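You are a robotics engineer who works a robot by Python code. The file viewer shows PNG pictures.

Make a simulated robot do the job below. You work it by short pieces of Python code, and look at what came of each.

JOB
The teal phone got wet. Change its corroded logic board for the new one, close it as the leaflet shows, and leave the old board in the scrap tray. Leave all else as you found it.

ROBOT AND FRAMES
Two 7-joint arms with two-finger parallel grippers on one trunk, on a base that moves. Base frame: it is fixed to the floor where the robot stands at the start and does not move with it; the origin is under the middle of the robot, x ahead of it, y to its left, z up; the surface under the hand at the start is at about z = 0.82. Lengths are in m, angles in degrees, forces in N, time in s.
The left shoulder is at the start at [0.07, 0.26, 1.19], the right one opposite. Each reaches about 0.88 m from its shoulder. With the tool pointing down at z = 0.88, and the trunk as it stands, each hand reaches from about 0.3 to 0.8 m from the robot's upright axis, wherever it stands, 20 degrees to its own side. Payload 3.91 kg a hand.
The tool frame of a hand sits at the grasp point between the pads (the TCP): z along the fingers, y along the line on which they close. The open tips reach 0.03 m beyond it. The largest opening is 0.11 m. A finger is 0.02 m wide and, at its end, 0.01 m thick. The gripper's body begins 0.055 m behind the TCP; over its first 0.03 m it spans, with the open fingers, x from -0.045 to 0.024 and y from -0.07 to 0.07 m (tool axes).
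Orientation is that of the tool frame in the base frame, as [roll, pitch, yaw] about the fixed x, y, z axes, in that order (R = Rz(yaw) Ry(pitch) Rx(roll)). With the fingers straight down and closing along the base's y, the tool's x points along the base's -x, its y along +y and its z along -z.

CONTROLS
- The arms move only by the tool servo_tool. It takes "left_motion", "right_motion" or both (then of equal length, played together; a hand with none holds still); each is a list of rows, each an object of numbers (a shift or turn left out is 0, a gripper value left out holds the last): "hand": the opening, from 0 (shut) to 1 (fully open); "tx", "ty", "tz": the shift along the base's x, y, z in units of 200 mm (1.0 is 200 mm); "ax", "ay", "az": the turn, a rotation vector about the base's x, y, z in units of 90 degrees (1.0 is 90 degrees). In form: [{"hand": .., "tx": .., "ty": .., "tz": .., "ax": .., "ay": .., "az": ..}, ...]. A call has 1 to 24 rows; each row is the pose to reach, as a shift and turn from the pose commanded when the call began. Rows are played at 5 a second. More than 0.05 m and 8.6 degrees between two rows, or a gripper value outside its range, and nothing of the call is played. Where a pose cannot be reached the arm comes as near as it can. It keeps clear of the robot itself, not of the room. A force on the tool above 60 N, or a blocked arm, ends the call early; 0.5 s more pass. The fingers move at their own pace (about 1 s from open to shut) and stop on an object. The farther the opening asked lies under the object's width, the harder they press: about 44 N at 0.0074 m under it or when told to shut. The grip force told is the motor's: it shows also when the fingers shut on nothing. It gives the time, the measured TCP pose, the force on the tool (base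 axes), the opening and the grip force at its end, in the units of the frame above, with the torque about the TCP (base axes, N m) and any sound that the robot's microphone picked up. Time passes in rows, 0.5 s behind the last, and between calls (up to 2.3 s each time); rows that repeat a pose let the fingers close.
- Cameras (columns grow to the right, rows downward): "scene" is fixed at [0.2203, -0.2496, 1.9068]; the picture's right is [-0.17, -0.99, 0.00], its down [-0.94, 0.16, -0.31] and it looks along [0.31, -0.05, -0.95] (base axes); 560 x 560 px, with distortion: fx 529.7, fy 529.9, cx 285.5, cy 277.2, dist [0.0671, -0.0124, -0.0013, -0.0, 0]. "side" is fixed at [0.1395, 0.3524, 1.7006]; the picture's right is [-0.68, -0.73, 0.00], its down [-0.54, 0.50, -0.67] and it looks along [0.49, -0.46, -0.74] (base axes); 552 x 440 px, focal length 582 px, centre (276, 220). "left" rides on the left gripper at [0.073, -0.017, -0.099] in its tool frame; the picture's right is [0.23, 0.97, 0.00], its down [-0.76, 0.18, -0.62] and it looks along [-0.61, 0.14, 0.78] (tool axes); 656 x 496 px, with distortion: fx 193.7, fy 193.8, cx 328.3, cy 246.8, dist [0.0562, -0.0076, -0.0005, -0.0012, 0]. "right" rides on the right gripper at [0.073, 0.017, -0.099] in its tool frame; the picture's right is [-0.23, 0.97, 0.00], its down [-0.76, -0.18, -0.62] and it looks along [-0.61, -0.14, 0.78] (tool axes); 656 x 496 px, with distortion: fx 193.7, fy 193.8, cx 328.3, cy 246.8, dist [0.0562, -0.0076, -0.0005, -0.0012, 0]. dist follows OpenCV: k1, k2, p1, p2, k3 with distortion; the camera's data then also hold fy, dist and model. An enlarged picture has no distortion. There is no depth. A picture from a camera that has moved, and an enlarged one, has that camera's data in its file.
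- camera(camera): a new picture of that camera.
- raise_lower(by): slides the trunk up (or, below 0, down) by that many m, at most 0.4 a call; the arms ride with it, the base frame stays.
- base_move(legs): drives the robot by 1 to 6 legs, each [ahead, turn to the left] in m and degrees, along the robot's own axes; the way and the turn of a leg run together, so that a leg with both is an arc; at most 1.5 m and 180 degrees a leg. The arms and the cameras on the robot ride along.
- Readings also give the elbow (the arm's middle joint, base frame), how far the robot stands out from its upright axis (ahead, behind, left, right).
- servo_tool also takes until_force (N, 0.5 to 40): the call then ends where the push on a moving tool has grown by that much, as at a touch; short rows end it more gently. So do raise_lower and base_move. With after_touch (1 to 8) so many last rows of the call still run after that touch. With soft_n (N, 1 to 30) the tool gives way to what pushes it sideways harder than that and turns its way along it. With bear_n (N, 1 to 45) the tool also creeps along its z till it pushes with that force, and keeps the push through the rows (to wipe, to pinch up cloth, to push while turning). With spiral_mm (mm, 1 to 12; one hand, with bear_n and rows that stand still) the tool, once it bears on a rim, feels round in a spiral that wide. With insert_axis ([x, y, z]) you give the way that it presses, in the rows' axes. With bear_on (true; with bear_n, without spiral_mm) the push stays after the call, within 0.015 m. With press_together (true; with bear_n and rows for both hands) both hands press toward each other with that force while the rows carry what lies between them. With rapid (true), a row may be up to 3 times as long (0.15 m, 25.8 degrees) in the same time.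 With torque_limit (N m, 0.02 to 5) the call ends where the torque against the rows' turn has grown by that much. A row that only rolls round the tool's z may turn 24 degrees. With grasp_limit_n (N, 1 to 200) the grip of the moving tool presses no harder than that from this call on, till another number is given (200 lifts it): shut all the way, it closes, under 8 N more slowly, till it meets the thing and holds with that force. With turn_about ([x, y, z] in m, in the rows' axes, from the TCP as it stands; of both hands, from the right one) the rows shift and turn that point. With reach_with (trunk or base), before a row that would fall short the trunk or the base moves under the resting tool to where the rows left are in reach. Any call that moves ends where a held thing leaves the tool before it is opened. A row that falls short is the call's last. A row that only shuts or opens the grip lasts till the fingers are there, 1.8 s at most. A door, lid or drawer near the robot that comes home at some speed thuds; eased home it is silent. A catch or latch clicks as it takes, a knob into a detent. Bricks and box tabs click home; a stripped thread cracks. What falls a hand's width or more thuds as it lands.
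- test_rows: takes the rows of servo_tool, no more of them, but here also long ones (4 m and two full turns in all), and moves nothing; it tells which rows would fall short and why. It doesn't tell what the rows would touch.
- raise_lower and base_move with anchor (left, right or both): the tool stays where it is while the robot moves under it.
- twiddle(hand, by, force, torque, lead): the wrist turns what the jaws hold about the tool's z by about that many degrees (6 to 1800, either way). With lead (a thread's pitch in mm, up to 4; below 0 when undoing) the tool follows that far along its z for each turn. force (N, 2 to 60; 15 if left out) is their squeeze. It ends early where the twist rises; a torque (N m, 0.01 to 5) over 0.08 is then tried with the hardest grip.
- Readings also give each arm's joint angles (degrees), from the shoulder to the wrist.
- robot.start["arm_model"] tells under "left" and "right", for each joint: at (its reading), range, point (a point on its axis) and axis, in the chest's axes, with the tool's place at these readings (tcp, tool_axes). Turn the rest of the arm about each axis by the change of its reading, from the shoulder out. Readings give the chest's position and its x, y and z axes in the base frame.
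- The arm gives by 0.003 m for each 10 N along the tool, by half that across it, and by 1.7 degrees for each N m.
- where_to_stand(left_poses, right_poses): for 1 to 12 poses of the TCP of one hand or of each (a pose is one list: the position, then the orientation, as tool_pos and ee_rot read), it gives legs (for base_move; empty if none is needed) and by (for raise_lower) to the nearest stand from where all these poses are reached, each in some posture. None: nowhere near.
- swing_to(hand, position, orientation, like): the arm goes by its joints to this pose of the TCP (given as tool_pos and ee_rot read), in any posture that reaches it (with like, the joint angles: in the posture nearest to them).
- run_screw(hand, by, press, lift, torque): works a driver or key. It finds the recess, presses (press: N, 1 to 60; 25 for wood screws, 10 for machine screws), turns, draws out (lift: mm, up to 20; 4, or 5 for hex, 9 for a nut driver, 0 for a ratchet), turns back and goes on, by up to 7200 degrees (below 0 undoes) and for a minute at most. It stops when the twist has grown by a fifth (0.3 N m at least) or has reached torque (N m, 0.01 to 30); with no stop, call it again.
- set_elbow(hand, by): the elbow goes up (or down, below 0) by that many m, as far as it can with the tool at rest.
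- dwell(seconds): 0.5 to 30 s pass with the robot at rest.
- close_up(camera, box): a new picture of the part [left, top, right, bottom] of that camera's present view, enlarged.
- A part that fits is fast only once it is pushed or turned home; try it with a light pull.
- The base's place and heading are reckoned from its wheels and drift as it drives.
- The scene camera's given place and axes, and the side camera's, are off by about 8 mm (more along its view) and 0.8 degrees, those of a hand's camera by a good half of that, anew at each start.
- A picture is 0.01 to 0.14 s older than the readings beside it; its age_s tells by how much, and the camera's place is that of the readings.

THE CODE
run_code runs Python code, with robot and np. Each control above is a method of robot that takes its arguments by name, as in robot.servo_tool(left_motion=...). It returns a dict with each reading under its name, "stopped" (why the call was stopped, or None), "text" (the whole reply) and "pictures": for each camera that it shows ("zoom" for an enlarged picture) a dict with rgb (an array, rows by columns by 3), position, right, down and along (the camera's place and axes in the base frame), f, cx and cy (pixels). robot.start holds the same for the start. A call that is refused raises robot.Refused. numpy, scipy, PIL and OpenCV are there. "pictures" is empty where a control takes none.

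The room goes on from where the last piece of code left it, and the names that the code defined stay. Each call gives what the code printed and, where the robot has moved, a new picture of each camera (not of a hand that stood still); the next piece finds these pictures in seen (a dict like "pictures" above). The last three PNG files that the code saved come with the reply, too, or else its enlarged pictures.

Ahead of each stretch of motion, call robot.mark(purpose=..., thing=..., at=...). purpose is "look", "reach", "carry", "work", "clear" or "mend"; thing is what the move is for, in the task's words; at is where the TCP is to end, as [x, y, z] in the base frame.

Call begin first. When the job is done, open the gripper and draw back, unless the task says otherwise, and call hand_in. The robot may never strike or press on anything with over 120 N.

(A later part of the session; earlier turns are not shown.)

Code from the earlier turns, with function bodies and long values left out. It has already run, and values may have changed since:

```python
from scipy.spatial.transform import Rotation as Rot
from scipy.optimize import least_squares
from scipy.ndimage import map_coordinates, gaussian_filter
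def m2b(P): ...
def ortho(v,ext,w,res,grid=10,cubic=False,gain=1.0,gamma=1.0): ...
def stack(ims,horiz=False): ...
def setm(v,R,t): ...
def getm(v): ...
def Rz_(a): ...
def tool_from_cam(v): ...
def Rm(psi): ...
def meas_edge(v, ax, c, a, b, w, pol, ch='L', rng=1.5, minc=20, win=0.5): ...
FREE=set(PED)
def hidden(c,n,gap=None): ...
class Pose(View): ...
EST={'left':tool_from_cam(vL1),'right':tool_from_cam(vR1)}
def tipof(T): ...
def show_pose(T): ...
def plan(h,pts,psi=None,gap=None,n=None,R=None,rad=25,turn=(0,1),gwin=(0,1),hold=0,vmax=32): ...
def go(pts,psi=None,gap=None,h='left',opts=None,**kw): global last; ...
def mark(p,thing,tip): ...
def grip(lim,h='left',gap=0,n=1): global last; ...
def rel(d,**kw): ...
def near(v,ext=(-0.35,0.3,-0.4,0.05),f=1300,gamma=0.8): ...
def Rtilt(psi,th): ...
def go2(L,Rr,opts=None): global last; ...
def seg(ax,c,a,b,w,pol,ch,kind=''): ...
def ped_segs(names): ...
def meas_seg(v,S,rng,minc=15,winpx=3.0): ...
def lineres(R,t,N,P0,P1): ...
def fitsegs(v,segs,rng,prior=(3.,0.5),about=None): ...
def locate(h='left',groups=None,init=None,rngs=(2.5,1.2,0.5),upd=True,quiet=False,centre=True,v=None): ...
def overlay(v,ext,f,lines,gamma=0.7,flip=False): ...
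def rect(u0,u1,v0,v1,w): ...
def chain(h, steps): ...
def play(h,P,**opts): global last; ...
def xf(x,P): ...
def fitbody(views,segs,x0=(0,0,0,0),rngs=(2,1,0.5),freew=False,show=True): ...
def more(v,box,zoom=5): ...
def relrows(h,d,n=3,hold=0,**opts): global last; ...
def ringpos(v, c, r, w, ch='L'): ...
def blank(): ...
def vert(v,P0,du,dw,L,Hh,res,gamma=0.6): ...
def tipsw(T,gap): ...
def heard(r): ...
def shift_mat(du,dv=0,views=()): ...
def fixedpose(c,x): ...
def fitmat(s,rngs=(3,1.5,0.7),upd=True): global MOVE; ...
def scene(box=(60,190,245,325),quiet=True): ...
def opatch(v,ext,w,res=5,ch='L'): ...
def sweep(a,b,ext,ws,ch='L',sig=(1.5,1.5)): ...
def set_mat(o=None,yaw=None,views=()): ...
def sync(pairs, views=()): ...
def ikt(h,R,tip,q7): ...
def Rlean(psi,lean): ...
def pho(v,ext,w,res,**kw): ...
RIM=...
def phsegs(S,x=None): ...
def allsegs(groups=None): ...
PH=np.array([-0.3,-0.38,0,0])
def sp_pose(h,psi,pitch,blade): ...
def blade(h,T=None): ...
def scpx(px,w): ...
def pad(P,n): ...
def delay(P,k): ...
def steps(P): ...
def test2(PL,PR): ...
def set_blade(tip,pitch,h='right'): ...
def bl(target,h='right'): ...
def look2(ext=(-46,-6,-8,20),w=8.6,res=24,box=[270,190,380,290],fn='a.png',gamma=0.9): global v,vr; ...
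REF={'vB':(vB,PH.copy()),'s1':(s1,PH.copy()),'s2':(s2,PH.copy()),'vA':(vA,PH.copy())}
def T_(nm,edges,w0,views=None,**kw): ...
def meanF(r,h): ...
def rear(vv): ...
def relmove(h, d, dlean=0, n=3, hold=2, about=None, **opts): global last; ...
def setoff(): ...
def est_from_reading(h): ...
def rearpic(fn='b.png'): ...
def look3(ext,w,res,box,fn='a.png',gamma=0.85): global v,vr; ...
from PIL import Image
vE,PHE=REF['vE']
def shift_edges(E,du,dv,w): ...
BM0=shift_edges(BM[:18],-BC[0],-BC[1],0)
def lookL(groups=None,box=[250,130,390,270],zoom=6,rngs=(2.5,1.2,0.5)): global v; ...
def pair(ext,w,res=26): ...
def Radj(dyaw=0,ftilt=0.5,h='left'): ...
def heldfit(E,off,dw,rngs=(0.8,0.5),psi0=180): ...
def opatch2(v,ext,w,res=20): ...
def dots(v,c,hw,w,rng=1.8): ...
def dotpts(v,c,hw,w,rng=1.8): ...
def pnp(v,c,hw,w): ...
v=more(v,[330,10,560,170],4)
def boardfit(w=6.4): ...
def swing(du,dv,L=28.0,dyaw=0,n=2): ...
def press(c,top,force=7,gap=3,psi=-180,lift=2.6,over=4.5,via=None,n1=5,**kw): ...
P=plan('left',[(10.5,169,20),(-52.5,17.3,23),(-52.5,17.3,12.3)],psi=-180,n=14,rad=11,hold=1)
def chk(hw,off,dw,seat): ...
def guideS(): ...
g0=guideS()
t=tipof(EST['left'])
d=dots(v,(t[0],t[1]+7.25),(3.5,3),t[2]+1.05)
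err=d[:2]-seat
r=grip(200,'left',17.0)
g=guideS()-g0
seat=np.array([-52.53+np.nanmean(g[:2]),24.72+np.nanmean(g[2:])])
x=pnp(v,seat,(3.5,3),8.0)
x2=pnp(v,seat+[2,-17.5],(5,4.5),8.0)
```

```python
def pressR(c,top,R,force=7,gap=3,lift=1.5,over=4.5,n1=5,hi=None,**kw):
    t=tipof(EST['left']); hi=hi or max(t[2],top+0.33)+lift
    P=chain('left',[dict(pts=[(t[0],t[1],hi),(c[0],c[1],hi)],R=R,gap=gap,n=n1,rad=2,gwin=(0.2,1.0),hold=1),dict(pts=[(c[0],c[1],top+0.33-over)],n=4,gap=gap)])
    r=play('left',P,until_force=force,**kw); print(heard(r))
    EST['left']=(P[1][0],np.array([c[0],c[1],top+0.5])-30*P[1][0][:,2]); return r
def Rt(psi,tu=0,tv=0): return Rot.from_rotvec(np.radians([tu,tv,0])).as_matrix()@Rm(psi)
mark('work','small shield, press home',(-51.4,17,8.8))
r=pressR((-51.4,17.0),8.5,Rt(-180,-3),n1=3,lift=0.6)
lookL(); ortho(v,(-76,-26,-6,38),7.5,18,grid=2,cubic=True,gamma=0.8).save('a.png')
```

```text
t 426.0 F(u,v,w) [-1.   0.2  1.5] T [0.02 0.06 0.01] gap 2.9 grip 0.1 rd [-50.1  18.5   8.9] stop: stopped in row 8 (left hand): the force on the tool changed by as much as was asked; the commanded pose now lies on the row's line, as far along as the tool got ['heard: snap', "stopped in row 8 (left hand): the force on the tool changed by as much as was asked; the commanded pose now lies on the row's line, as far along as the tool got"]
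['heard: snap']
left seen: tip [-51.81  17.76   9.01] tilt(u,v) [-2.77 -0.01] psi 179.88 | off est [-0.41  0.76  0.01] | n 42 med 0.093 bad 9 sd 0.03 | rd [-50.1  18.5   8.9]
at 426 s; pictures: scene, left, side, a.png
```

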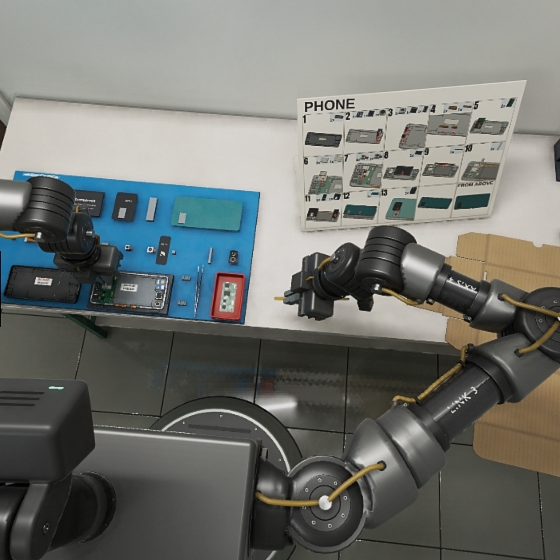

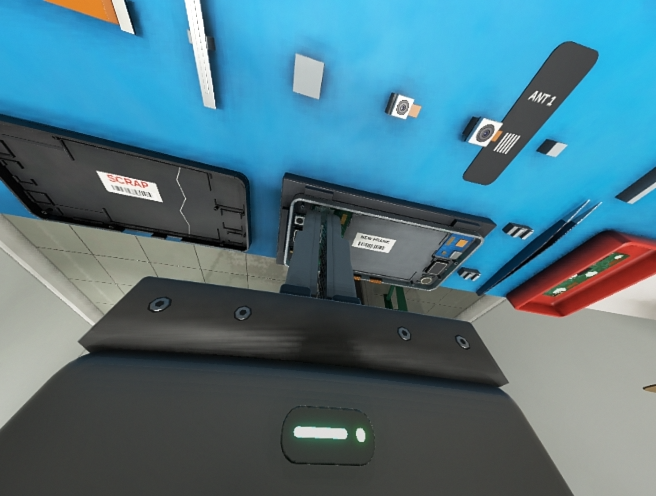

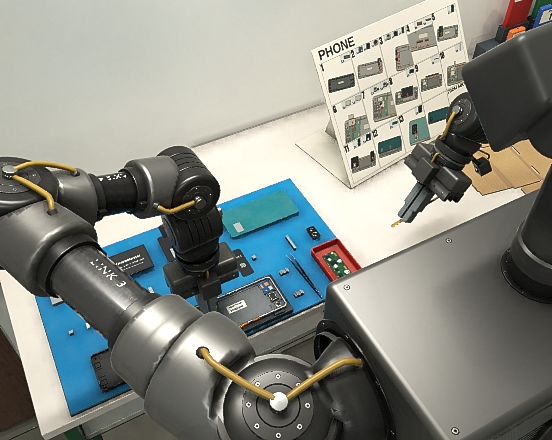

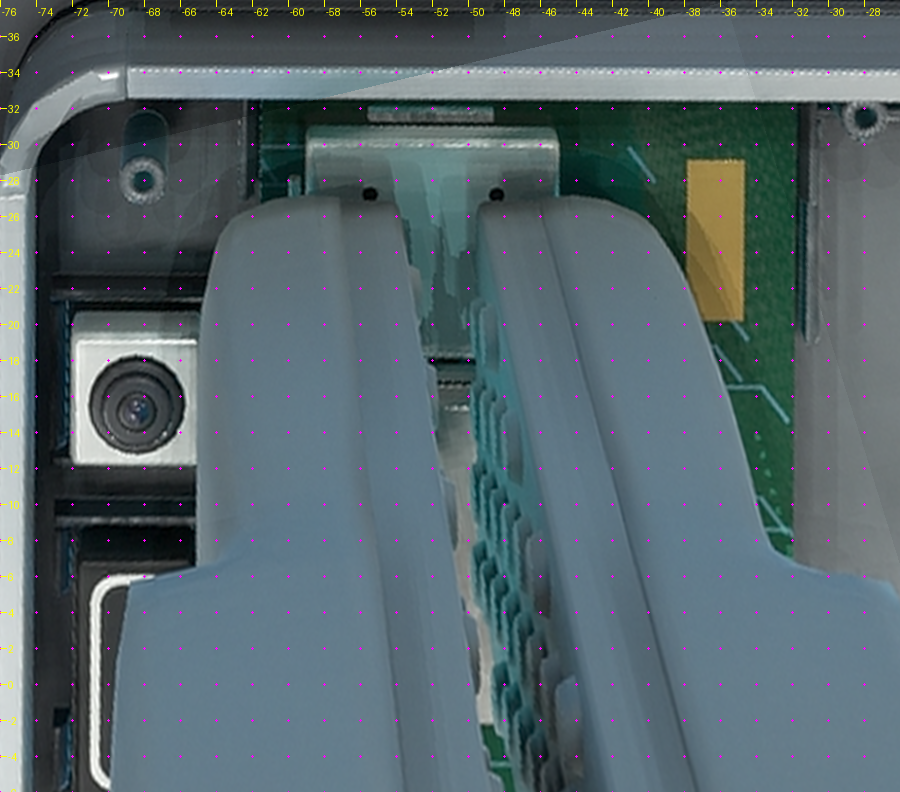

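```python
mark('reach','large camera',(25,101.3,3.2))
P=plan('left',[(-51.8,17.8,22),(25,101.3,22),(25,101.3,3.4)],psi=-180,gap=20,n=13,rad=11,gwin=(0.1,0.6),hold=1)
r=play('left',P)
def ring(v,c,r0,w,angs=np.arange(10,171,8),rng=1.3,show=True):
    c=np.array(c,float)
    for it in range(3):
        Pn=[]
        for a in np.radians(angs):
            rr=np.arange(r0-rng,r0+rng,0.03); dn=np.array([np.cos(a),np.sin(a)]); tn=np.array([-dn[1],dn[0]])
            Q=c+rr[None,:,None]*dn+np.linspace(-0.2,0.2,5)[:,None,None]*tn; L=v.samp(v.norm(m2b(np.concatenate([Q,np.full(Q.shape[:2]+(1,),w)],-1)))).mean(-1).mean(0)
            if np.isnan(L).any(): continue
            g=gaussian_filter(np.gradient(L),3); i=np.argmax(g)
            if 3<i<len(g)-4 and g[i]>1.5: Pn.append(c+rr[i]*dn)
        Pn=np.array(Pn); s_=least_squares(lambda x:(np.linalg.norm(Pn-x[:2],axis=1)-x[2])/0.04,np.r_[c,r0],loss='cauchy'); c=s_.x[:2]; r0=s_.x[2]; rng=0.6
    if show: print('ring',np.round(s_.x,2),'n',len(Pn),'med',round(float(np.median(abs(s_.fun))*0.04),3))
    return s_.x
lookL(box=[270,160,380,243])
ortho(v,(5,45,80,116),4.2,22,grid=2,cubic=True,gamma=0.9).save('a.png')
try: x=ring(v,(25,95.4),4.6,4.2)
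except Exception as e: print(e)
```

```text
t 429.0 F(u,v,w) [ 1.   0.2 -0.2] T [ 0.03 -0.02  0.01] gap 20.0 grip 0.1 rd [ 26.  101.7   3.2] stop: None []
left seen: tip [ 25.28 102.04   3.11] tilt(u,v) [-0.34 -0.23] psi -179.70 | off est [ 0.28  0.74 -0.29] | n 25 med 0.076 bad 4 sd 0.05 | rd [ 26.  101.7   3.2]
ring [25.15 95.21  4.26] n 21 med 0.022
at 429 s; pictures: scene, left, side, a.png
```

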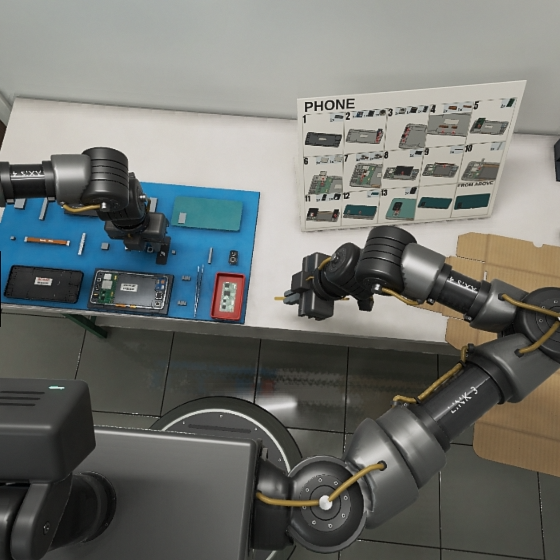

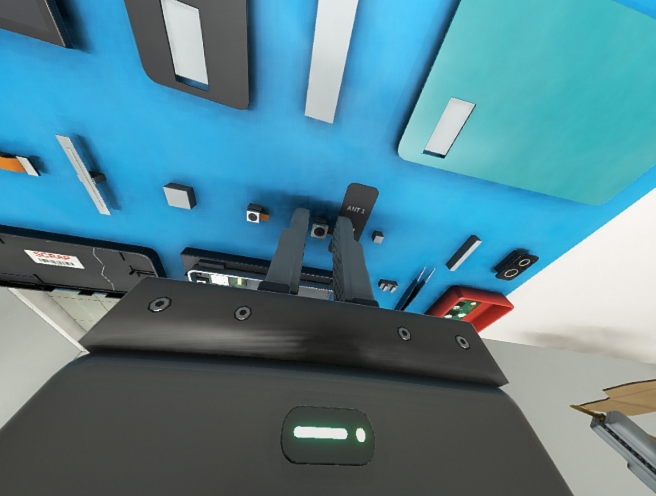

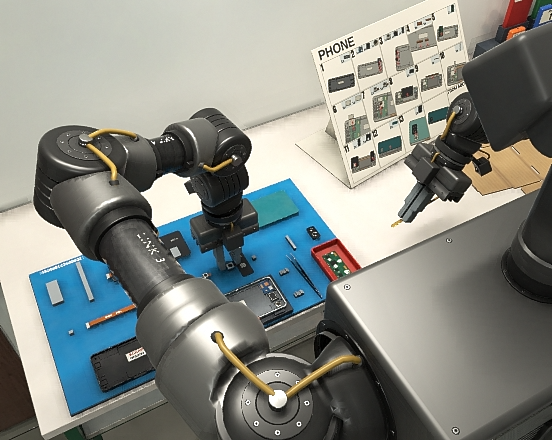

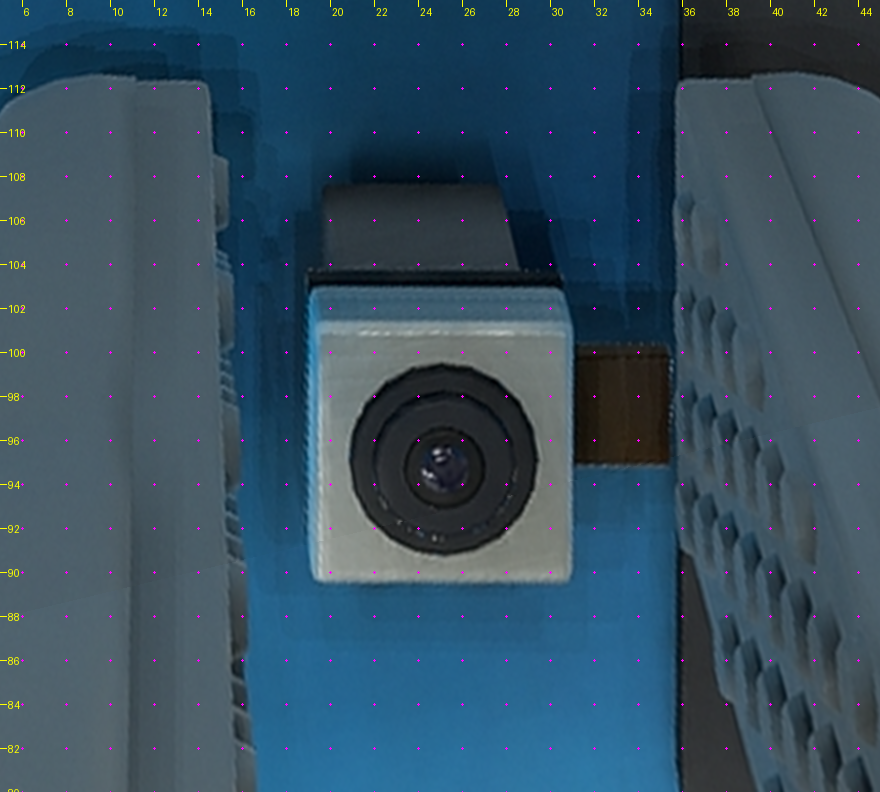

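```python
r=grip(12)
lookL(box=[270,160,380,243]); t=tipof(EST['left'])
ortho(v,(5,45,80,116),4.2,22,grid=2,cubic=True,gamma=0.9).save('a.png')
x=ring(v,(t[0],95.3),4.26,4.2); HC=np.r_[x[:2]-t[:2],4.2-t[2]]; print(HC)
for k in ('vB','vC','vD'):
    p=REF[k][1]; cu=getm(REF[k][0])[1]
    for c0,r0,w0 in (((-53+p[0],-23+p[1]),4.26,10.6),((-53+p[0],-9.5+p[1]),3.2,10.2)):
        a0=np.degrees(np.arctan2(cu[1]-c0[1],cu[0]-c0[0])); x=ring(REF[k][0],c0,r0,w0,angs=a0+np.arange(-80,81,8),rng=0.8,show=False); print(k,np.round((np.r_[x[:2]-p[:2],0]@Rz_(p[2]))[:2],2),round(x[2],2))
```

```text
t 430.1 F(u,v,w) [ 0.2 -0.   0.5] T [0.02 0.04 0.  ] gap 10.8 grip 18.6 rd [ 27.1 102.    3.2] stop: None []
left seen: tip [ 25.49 101.68   2.5 ] tilt(u,v) [-0.27 -0.17] psi -179.71 | off est [ 0.21 -0.36 -0.61] | n 23 med 0.074 bad 3 sd 0.05 | rd [ 27.1 102.    3.2]
ring [25.62 95.08  4.25] n 21 med 0.005
[ 0.1301 -6.6026  1.6971]
vB [-52.93 -23.01] 4.26
vB [-52.89  -9.52] 3.19
vC [-53.08 -23.01] 4.27
vC [-53.07  -9.5 ] 3.2
vD [-52.83 -23.03] 4.27
vD [-52.83  -9.53] 3.19
at 430 s; pictures: scene, left, side, a.png
```

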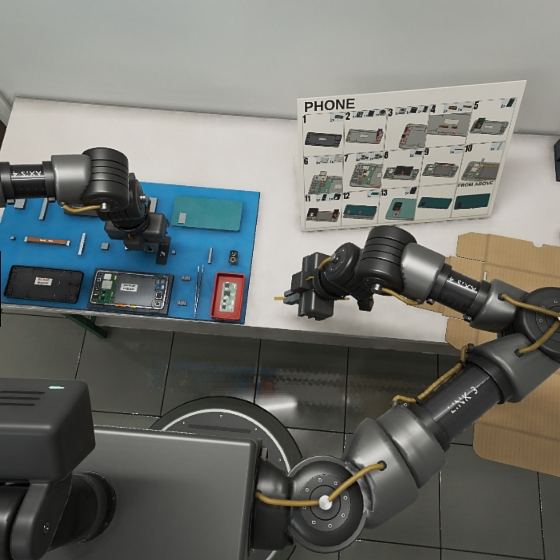

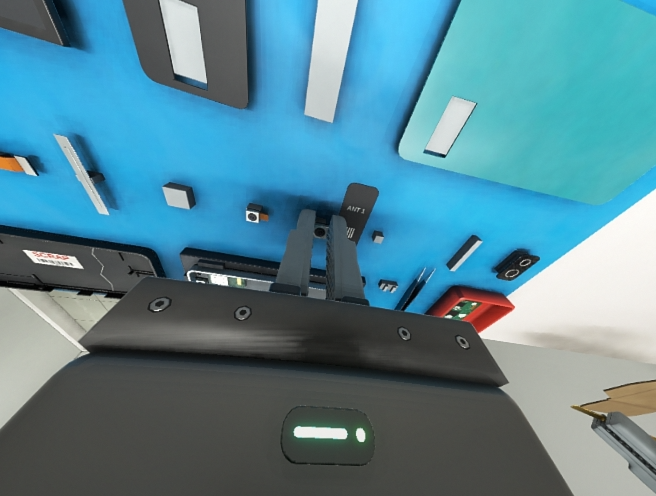

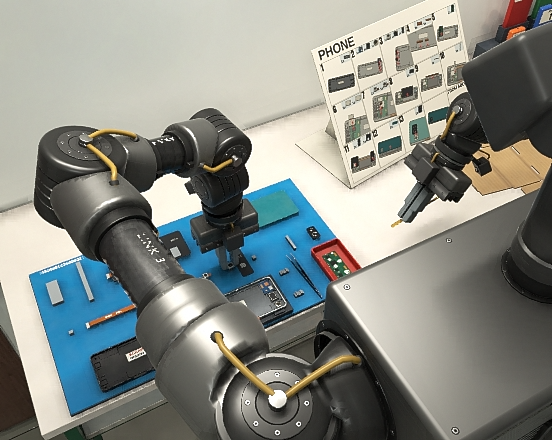

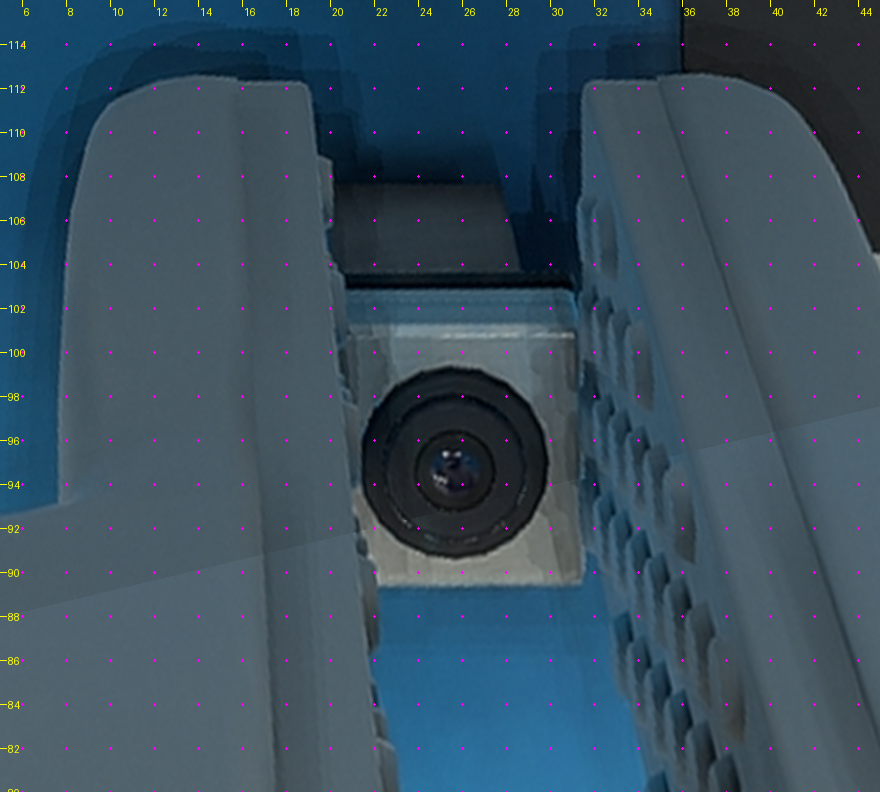

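```python
FREE.add('lcov'); GL=['label','mat','rim','feet']
for i in range(2):
    v=locate('left',[],upd=False)
v=locate('left',[]); v=more(v,[270,160,380,243],6); t=tipof(EST['left'])
segs=allsegs([]); e,M=fitsegs(v,segs,0.5); print([(np.round((s_[0]+s_[1])/2,0)[:2].tolist(),round(float(ee),2)) for (s_,m),ee in zip(M,e) if abs(ee)>0.08])
x=ring(v,(t[0],95.3),4.26,4.2); HC=np.r_[x[:2]-t[:2],4.2-t[2]]; print(HC)
ortho(v,(-100,100,70,200),0,5,grid=10,cubic=True,gamma=0.9).save('a.png')
```

```text
left seen: tip [ 25.54 101.51   2.46] tilt(u,v) [-0.24 -0.18] psi -179.60 | off est [ 0.04 -0.17 -0.05] | n 19 med 0.014 bad 0 sd 0.04 | rd [ 27.1 102.    3.2]
left seen: tip [ 25.54 101.51   2.46] tilt(u,v) [-0.24 -0.18] psi -179.60 | off est [ 0.04 -0.17 -0.04] | n 19 med 0.014 bad 0 sd 0.04 | rd [ 27.1 102.    3.2]
left seen: tip [ 25.54 101.51   2.46] tilt(u,v) [-0.24 -0.18] psi -179.60 | off est [ 0.04 -0.17 -0.04] | n 19 med 0.015 bad 0 sd 0.04 | rd [ 27.1 102.    3.2]
[]
ring [25.69 94.94  4.25] n 21 med 0.004
[ 0.1486 -6.573   1.7421]
at 430 s; pictures: a.png
```

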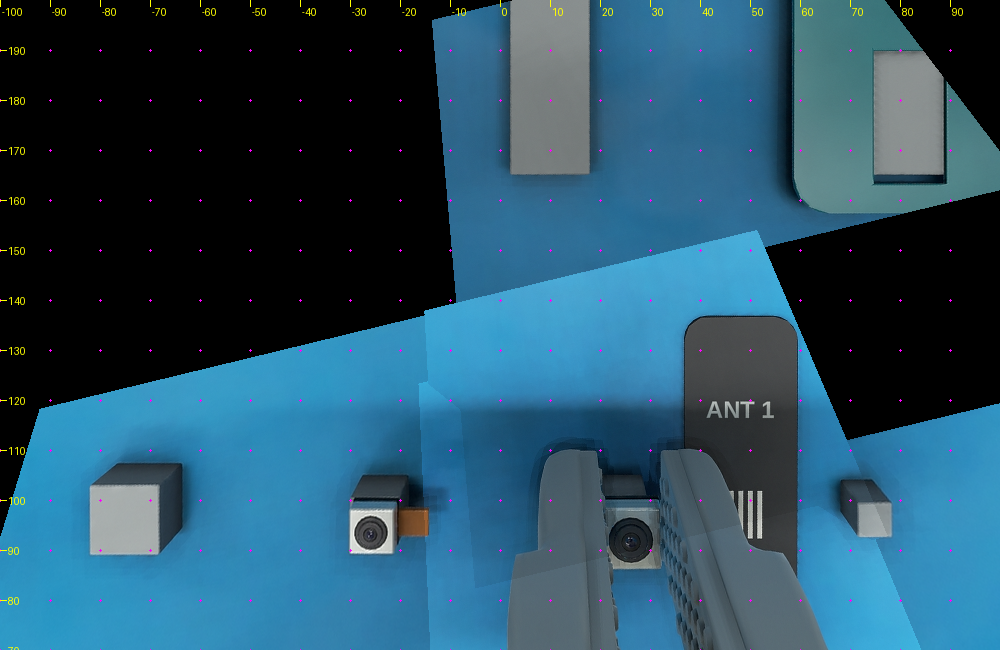

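```python
mark('carry','large camera, onto the new board',(-53.5,-16.4,10.2))
P=plan('left',[(25.5,101.5,22),(-53.4,-16.4,25),(-53.4,-16.4,13.5)],psi=-180,n=14,rad=11,hold=1)
r=play('left',P)
def seatref():
    # board pose from the two shields' dots and the bare board's edges
    x=dots(v,(-50.6+PH[0]+0.6,7.05),(5,4.5),8.0); y=dots(v,(-52.6+PH[0]+0.6,24.5),(3.5,3),8.0); xb=boardfit()
    print('by shields',np.round(x[:2]+[3.5,-7],2),np.round(y[:2]+[5.5,-24.5],2)); return xb
v=locate('left',['label']); v=more(v,[250,110,390,270],6); x=fitbody([v],RIM,PH)
xb=seatref(); t=tipof(EST['left']); x=ring(v,t[:2]+HC[:2],4.26,t[2]+HC[2]); print('error',x[:2]-xf(xb,(-6.5,-23,0))[:2])
ortho(v,(-76,-26,-38,18),7.0,18,grid=2,cubic=True,gamma=0.8).save('a.png')
```

```text
t 433.2 F(u,v,w) [-0.3 -0.5  0.4] T [-0.01 -0.01  0.01] gap 10.8 grip 18.2 rd [-53.6 -17.1  14.4] stop: None []
left seen: tip [-54.13 -17.28  14.68] tilt(u,v) [-0.27 -0.26] psi 179.76 | off est [-0.73 -0.88  1.18] | n 10 med 0.015 bad 0 sd 0.34 | rd [-53.6 -17.1  14.4]
body [-0.17  0.23 -0.29 -0.  ] sd [0.07 0.08 0.08 0.  ] n 9 res [(0, 0, 0.19), (0, 6, -0.18), (0, 7, -0.19)]
dots centre (-49.93,7.19) yaw -0.49 scale 1.0050 n 4
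dots centre (-51.86,24.79) yaw -0.20 scale 1.0048 n 4
body [-46.34   0.29   0.13   6.4 ] sd [0.81 0.36 1.93 0.  ] n 5 res []
by shields [-46.43   0.19] [-46.36   0.29]
ring [-54.08 -23.83   4.26] n 21 med 0.018
error [-1.2859 -1.107 ]
at 433 s; pictures: scene, left, side, a.png
```

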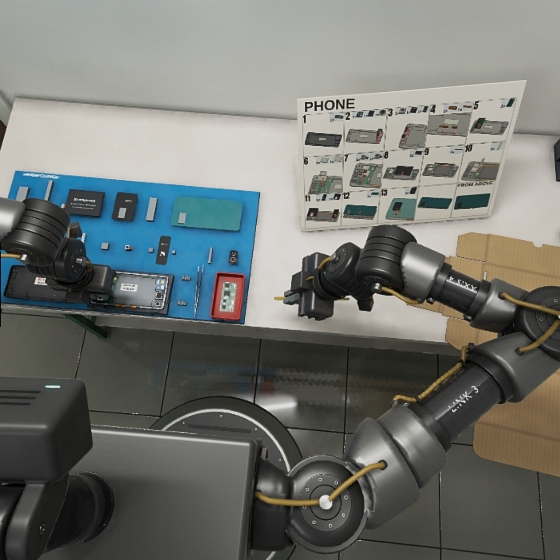

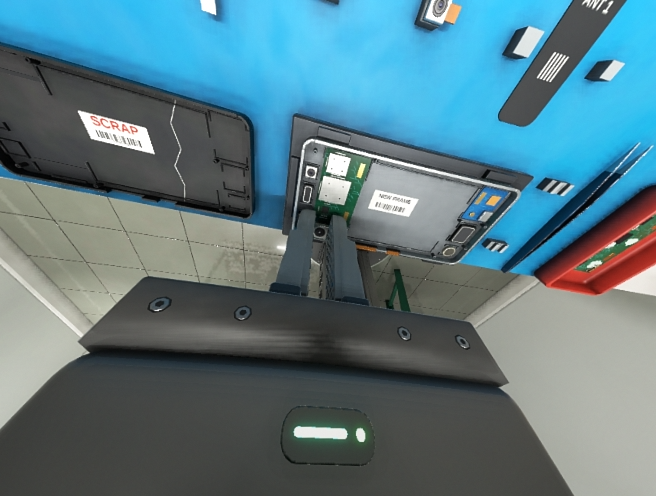

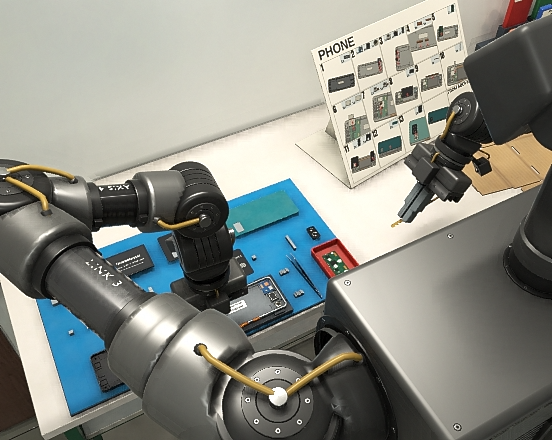

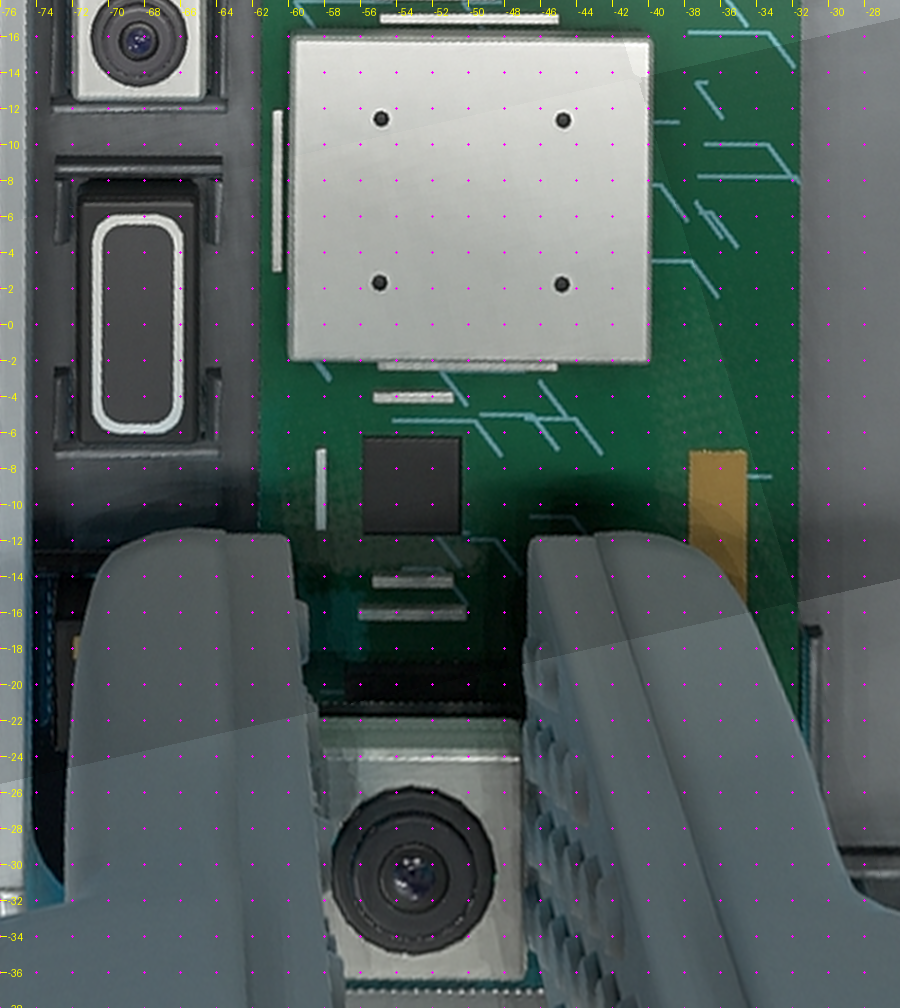

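```python
PDOT=[(-50+a*5,7+b*4.5,8.05) for a in(-1,1) for b in(-1,1)]+[(-52+a*3.5,24.5+b*3,8.05) for a in(-1,1) for b in(-1,1)]
PSEG={'board':[seg(*e) for e in shift_edges(BM0[:8],-46.5,0,6.4)]}
def onedot(v,p):
    if hidden(v.cam,v.norm(m2b(np.array([p])))).any(): return None
    A,B,im=opatch2(v,(p[0]-1.2,p[0]+1.2,p[1]-1.2,p[1]+1.2),p[2]); L=im.mean(-1)
    g=gaussian_filter(L,4); i=np.unravel_index(np.argmin(g-gaussian_filter(L,16)),g.shape); d=np.hypot(A-A[i],B-B[i]); bg=np.median(L[(d>0.55)&(d<0.9)])
    wt=np.clip(bg*0.75-L,0,None)*(d<0.65)
    if wt.sum()<=0 or L[i]>0.5*bg or bg<60 or np.hypot(A[i]-p[0],B[i]-p[1])>0.8: return None
    return np.array([(A*wt).sum()/wt.sum(),(B*wt).sum()/wt.sum(),p[2]])
def joint(v,groups=('label',),pg=('board',),usedots=True,rngs=(1.2,0.6,0.4),upd=True,h='left'):
    ph=np.array(PH[:3]); FS=allsegs(list(groups)); PS=list(RIM)+[s_ for g in pg for s_ in PSEG[g]]
    for g in rngs:
        M1=[(s_,meas_seg(v,s_,g)) for s_ in FS]; M1=[(s_,m) for s_,m in M1 if m]
        M2=[(s_,meas_seg(v,(xf(ph,s_[0]),xf(ph,s_[1]),s_[2],s_[3],'ph'),g),j) for j,s_ in enumerate(PS)]; M2=[q for q in M2 if q[1]]
        M3=[(p,onedot(v,xf(ph,p))) for p in (PDOT if usedots else [])]; M3=[(p,q) for p,q in M3 if q is not None]
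        R0,t0=getm(v); rays=[R0.T@(q-t0) for p,q in M3]
        def f(x):
            R_=Rot.from_rotvec(np.radians(x[3:6])).as_matrix()@R0; t_=t0+x[:3]; p_=ph+x[6:]; o=[]
            o+=[lineres(R_,t_,m[0][None],s_[0][None],s_[1][None])[0]/np.hypot(0.2*m[2],0.035) for s_,m in M1]
            o+=[lineres(R_,t_,m[0][None],xf(p_,s_[0])[None],xf(p_,s_[1])[None])[0]/np.hypot(0.2*m[2],0.08 if j<len(RIM) else 0.035) for s_,m,j in M2]
            for (p,q),ry in zip(M3,rays):
                d=R_@ry; H=t_+d*(p[2]-t_[2])/d[2]; o+=list((H-xf(p_,p))[:2]/0.035)
            return np.r_[o,x[:3]/3,x[3:6]/0.5,x[6:]/[1,1,1]]
        s_=least_squares(f,np.zeros(9),loss='soft_l1'); s_=least_squares(f,s_.x,loss='cauchy',f_scale=2); x=s_.x
        setm(v,Rot.from_rotvec(np.radians(x[3:6])).as_matrix()@R0,t0+x[:3]); ph=ph+x[6:]
    Tn=tool_from_cam(v); cov=np.linalg.inv(s_.jac.T@s_.jac); a=tipof(Tn)-getm(v)[1]; J=np.c_[np.eye(3),-np.radians(1)*np.array([[0,-a[2],a[1]],[a[2],0,-a[0]],[-a[1],a[0],0]]),np.zeros((3,3))]
    print('joint:',show_pose(Tn),'PH',np.round(ph,2),'n',len(M1),len(M2),len(M3),'med %.2f'%np.median(abs(s_.fun[:-9])),'sd',np.round(np.sqrt(np.diag(J@cov@J.T)),2))
    if upd: EST[h]=Tn; PH[:3]=ph
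    return v
def lookJ(box=[250,110,390,270],**kw):
    global v
    v=locate('left',GL,quiet=True); v=more(v,box,6); return joint(v,**kw)
lookJ(); t=tipof(EST['left']); x=ring(v,t[:2]+HC[:2],4.26,t[2]+HC[2]); print('error',x[:2]-xf(PH[:3],(-53,-23,0))[:2])
```

```text
joint: tip [-54.32 -17.48  14.18] tilt(u,v) [ 0.12 -0.24] psi 179.78 PH [-0.2   0.07 -0.17] n 10 30 8 med 0.67 sd [0.11 0.05 0.08]
ring [-54.27 -24.03   4.26] n 21 med 0.023
error [-0.9992 -1.2551]
at 433 s; pictures: 3524_zoom.png, 3525_zoom.png, 3526_zoom.png
```

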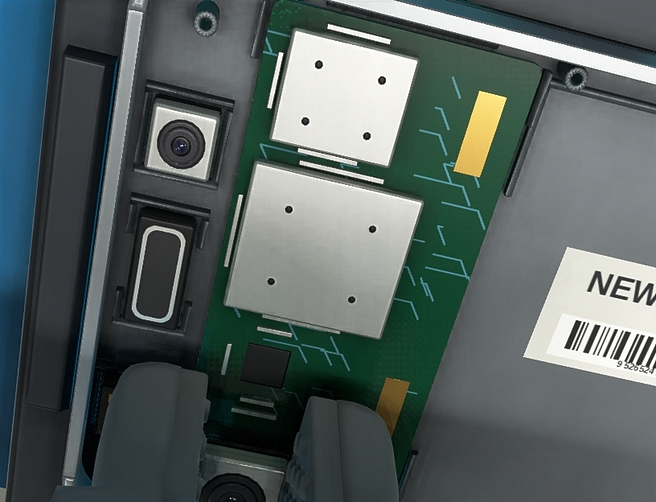

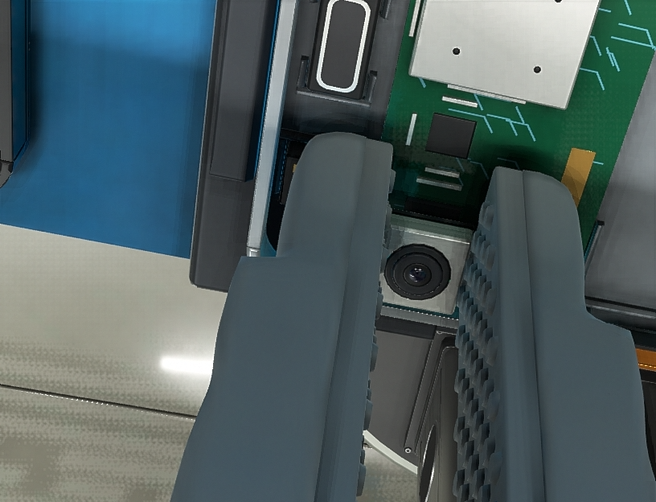

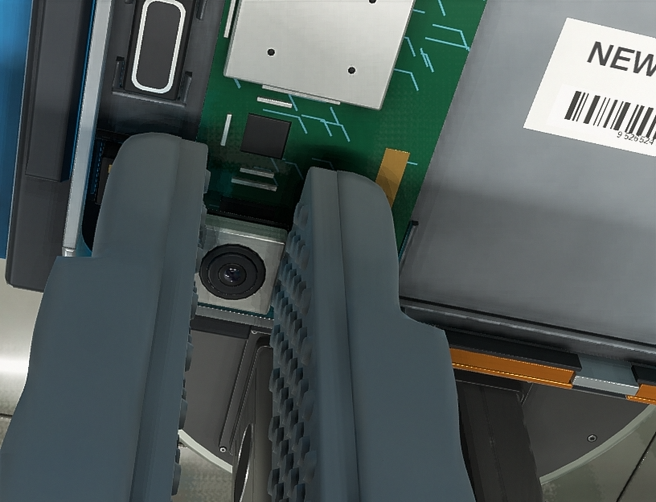

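```python
def camerr(seat,r0):
    lookJ(); t=tipof(EST['left']); x=ring(v,t[:2]+HC[:2],r0,t[2]+HC[2]); e=x[:2]-xf(PH[:3],(seat[0],seat[1],0))[:2]; print('error',np.round(e,2)); return e
def camland(seat,r0,top):
    lookJ(); s0=xf(PH[:3],(seat[0],seat[1],0))[:2]; x=ring(v,s0,r0,top); print('landed',np.round(x[:2]-s0,2))
t=tipof(EST['left'])
r=go([t+[1.1,1.05,-2],t+[1.1,1.05,-3.7]],n=4,rad=1,hold=1)
e=camerr((-53,-23),4.26)
if -0.25<e[0]<0.9 and abs(e[1])<0.36:
    r=grip(200,'left',14.8); print(heard(r)); camland((-53,-23),4.26,10.6)
ortho(v,(-76,-26,-38,2),10.6,18,grid=2,cubic=True,gamma=0.8).save('a.png')
```

```text
t 434.3 F(u,v,w) [ 0.5 -0.5  0. ] T [-0.02  0.    0.02] gap 10.8 grip 18.6 rd [-52.2 -15.9  10.3] stop: None []
joint: tip [-53.36 -15.89  10.34] tilt(u,v) [ 0.11 -0.25] psi 179.80 PH [-0.28  0.05 -0.16] n 10 28 8 med 0.64 sd [0.11 0.05 0.07]
ring [-53.3  -22.45   4.27] n 21 med 0.015
error [0.04 0.35]
t 434.9 F(u,v,w) [ 0.2 -0.8  0.1] T [0.02 0.01 0.01] gap 15.1 grip 0.0 rd [-52.2 -15.6  10. ] stop: None []
[]
joint: tip [-53.33 -15.58  10.  ] tilt(u,v) [ 0.12 -0.25] psi 179.81 PH [-0.27  0.06 -0.16] n 10 28 8 med 0.64 sd [0.11 0.05 0.07]
ring [-53.27 -22.15   4.29] n 21 med 0.024
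landed [0.07 0.64]
at 435 s; pictures: scene, left, side, a.png
```

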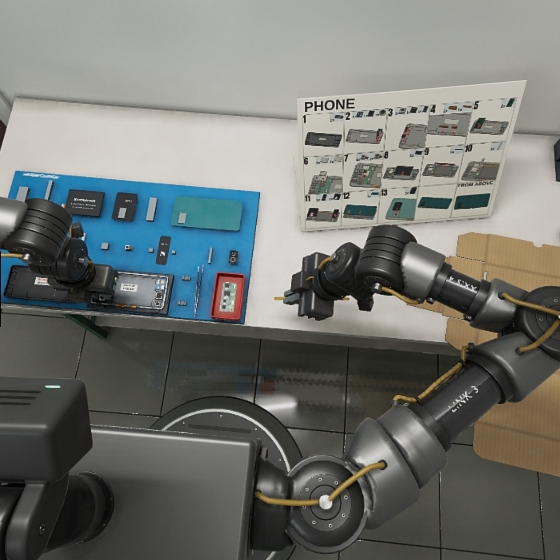

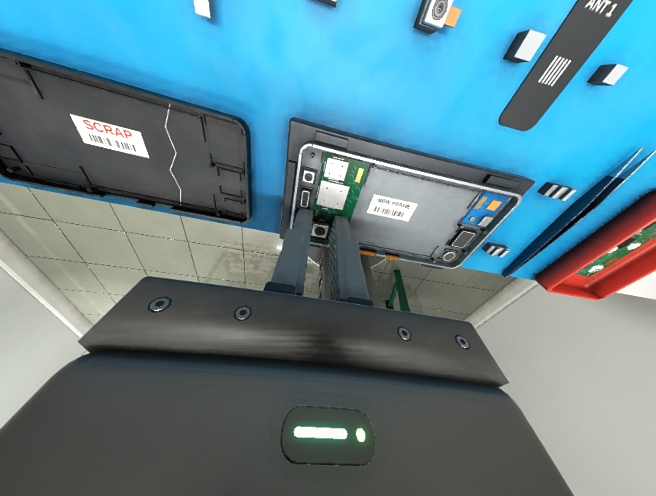

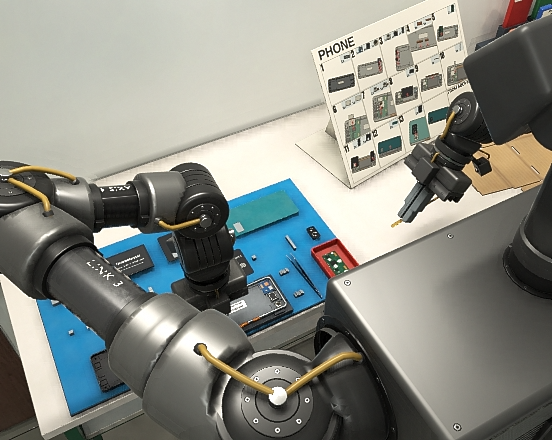

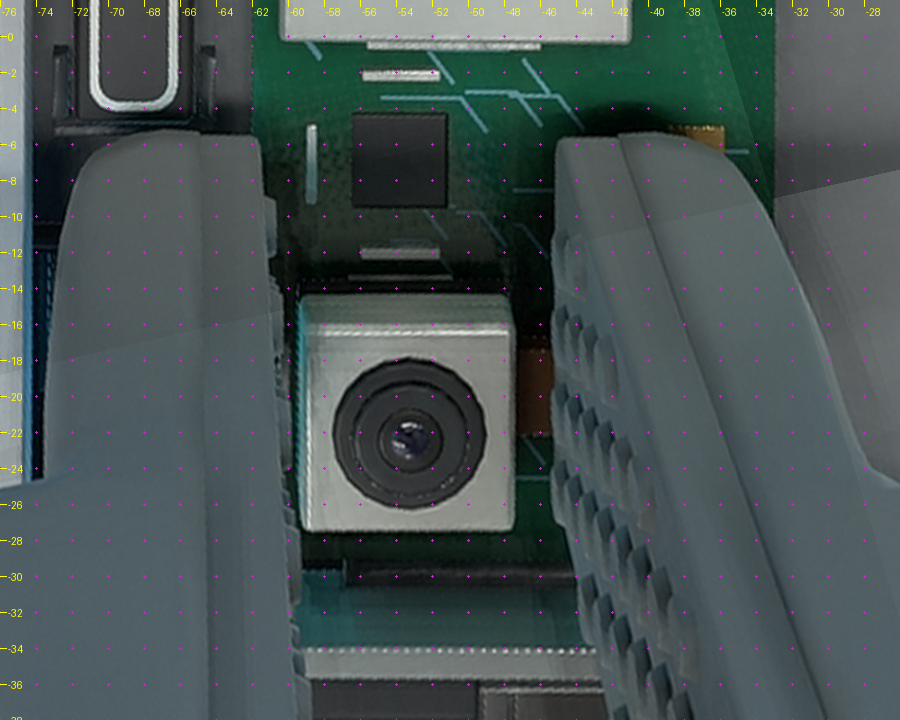

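```python
v=more(v,[295,195,350,237],6)
stack([ortho(v,(-62,-44,-22,-10),6.9,50,grid=1,cubic=True,gamma=0.45),ortho(vE,(-62.3,-44.3,-22.3,-10.3),6.9,50,grid=1,cubic=True,gamma=0.8)]).save('a.png')
a=robot.close_up(camera='scene',box=[85,275,135,325])['pictures']['zoom']['rgb']; Image.fromarray(np.asarray(a).astype(np.uint8)).save('c.png')
a=robot.close_up(camera='right',box=[300,180,410,262])['pictures']['zoom']['rgb']; Image.fromarray(np.asarray(a).astype(np.uint8)).save('b.png')
```

```text
at 435 s; pictures: a.png, c.png, b.png
```

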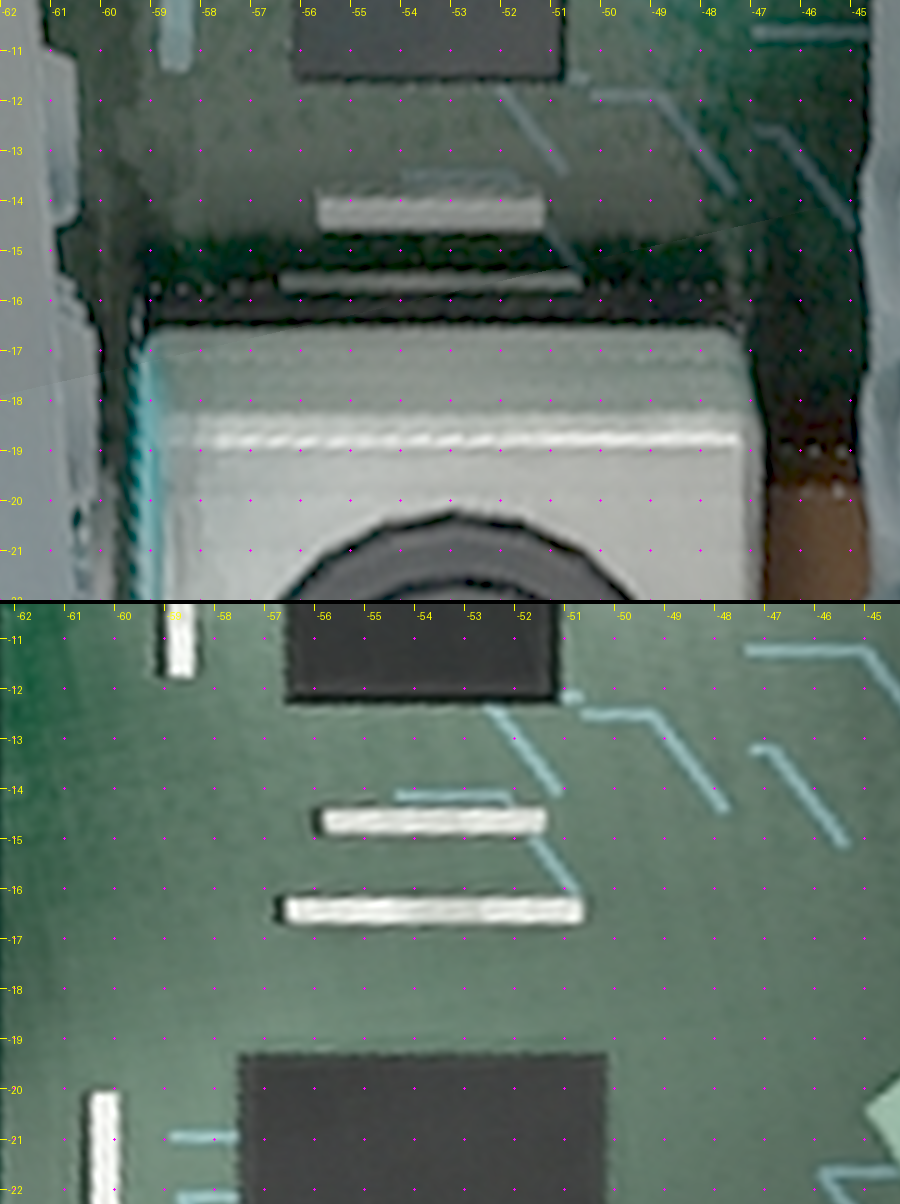

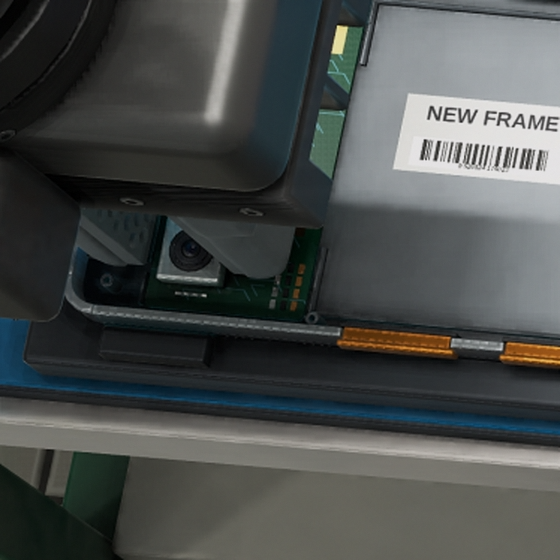

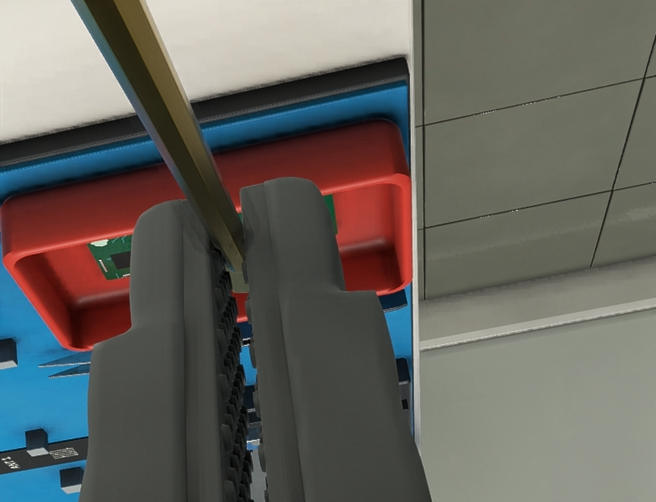

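```python
mark('mend','large camera, slide off its guide',tipof(EST['left'])+[0,-1.1,0])
r=grip(7.5); print(heard(r))
r=go([tipof(EST['left'])+[0.1,-1.15,-0.1]],n=3,hold=1); print(heard(r))
lookJ(); t=tipof(EST['left']); s0=xf(PH[:3],(-53,-23,0))[:2]; x=ring(v,s0,4.26,10.85); print('off',x[:2]-s0)
v=more(v,[295,195,350,237],6)
ortho(v,(-64,-42,-32,-10),6.9,40,grid=1,cubic=True,gamma=0.45).save('a.png')
```

```text
t 435.9 F(u,v,w) [ 0.9 -0.3 -0.5] T [-0.    0.01  0.05] gap 11.6 grip 6.7 rd [-52.8 -15.3  10.2] stop: None []
[]
t 436.8 F(u,v,w) [0.4 0.4 0. ] T [0.04 0.02 0.01] gap 11.6 grip 6.6 rd [-53.  -16.5  10.7] stop: None []
[]
joint: tip [-52.92 -16.75   9.64] tilt(u,v) [ 0.09 -0.22] psi 179.80 PH [-0.24 -0.07 -0.08] n 10 29 8 med 0.68 sd [0.11 0.05 0.07]
ring [-52.99 -23.61   4.31] n 21 med 0.028
off [ 0.2836 -0.6149]
at 437 s; pictures: scene, left, side, a.png
```

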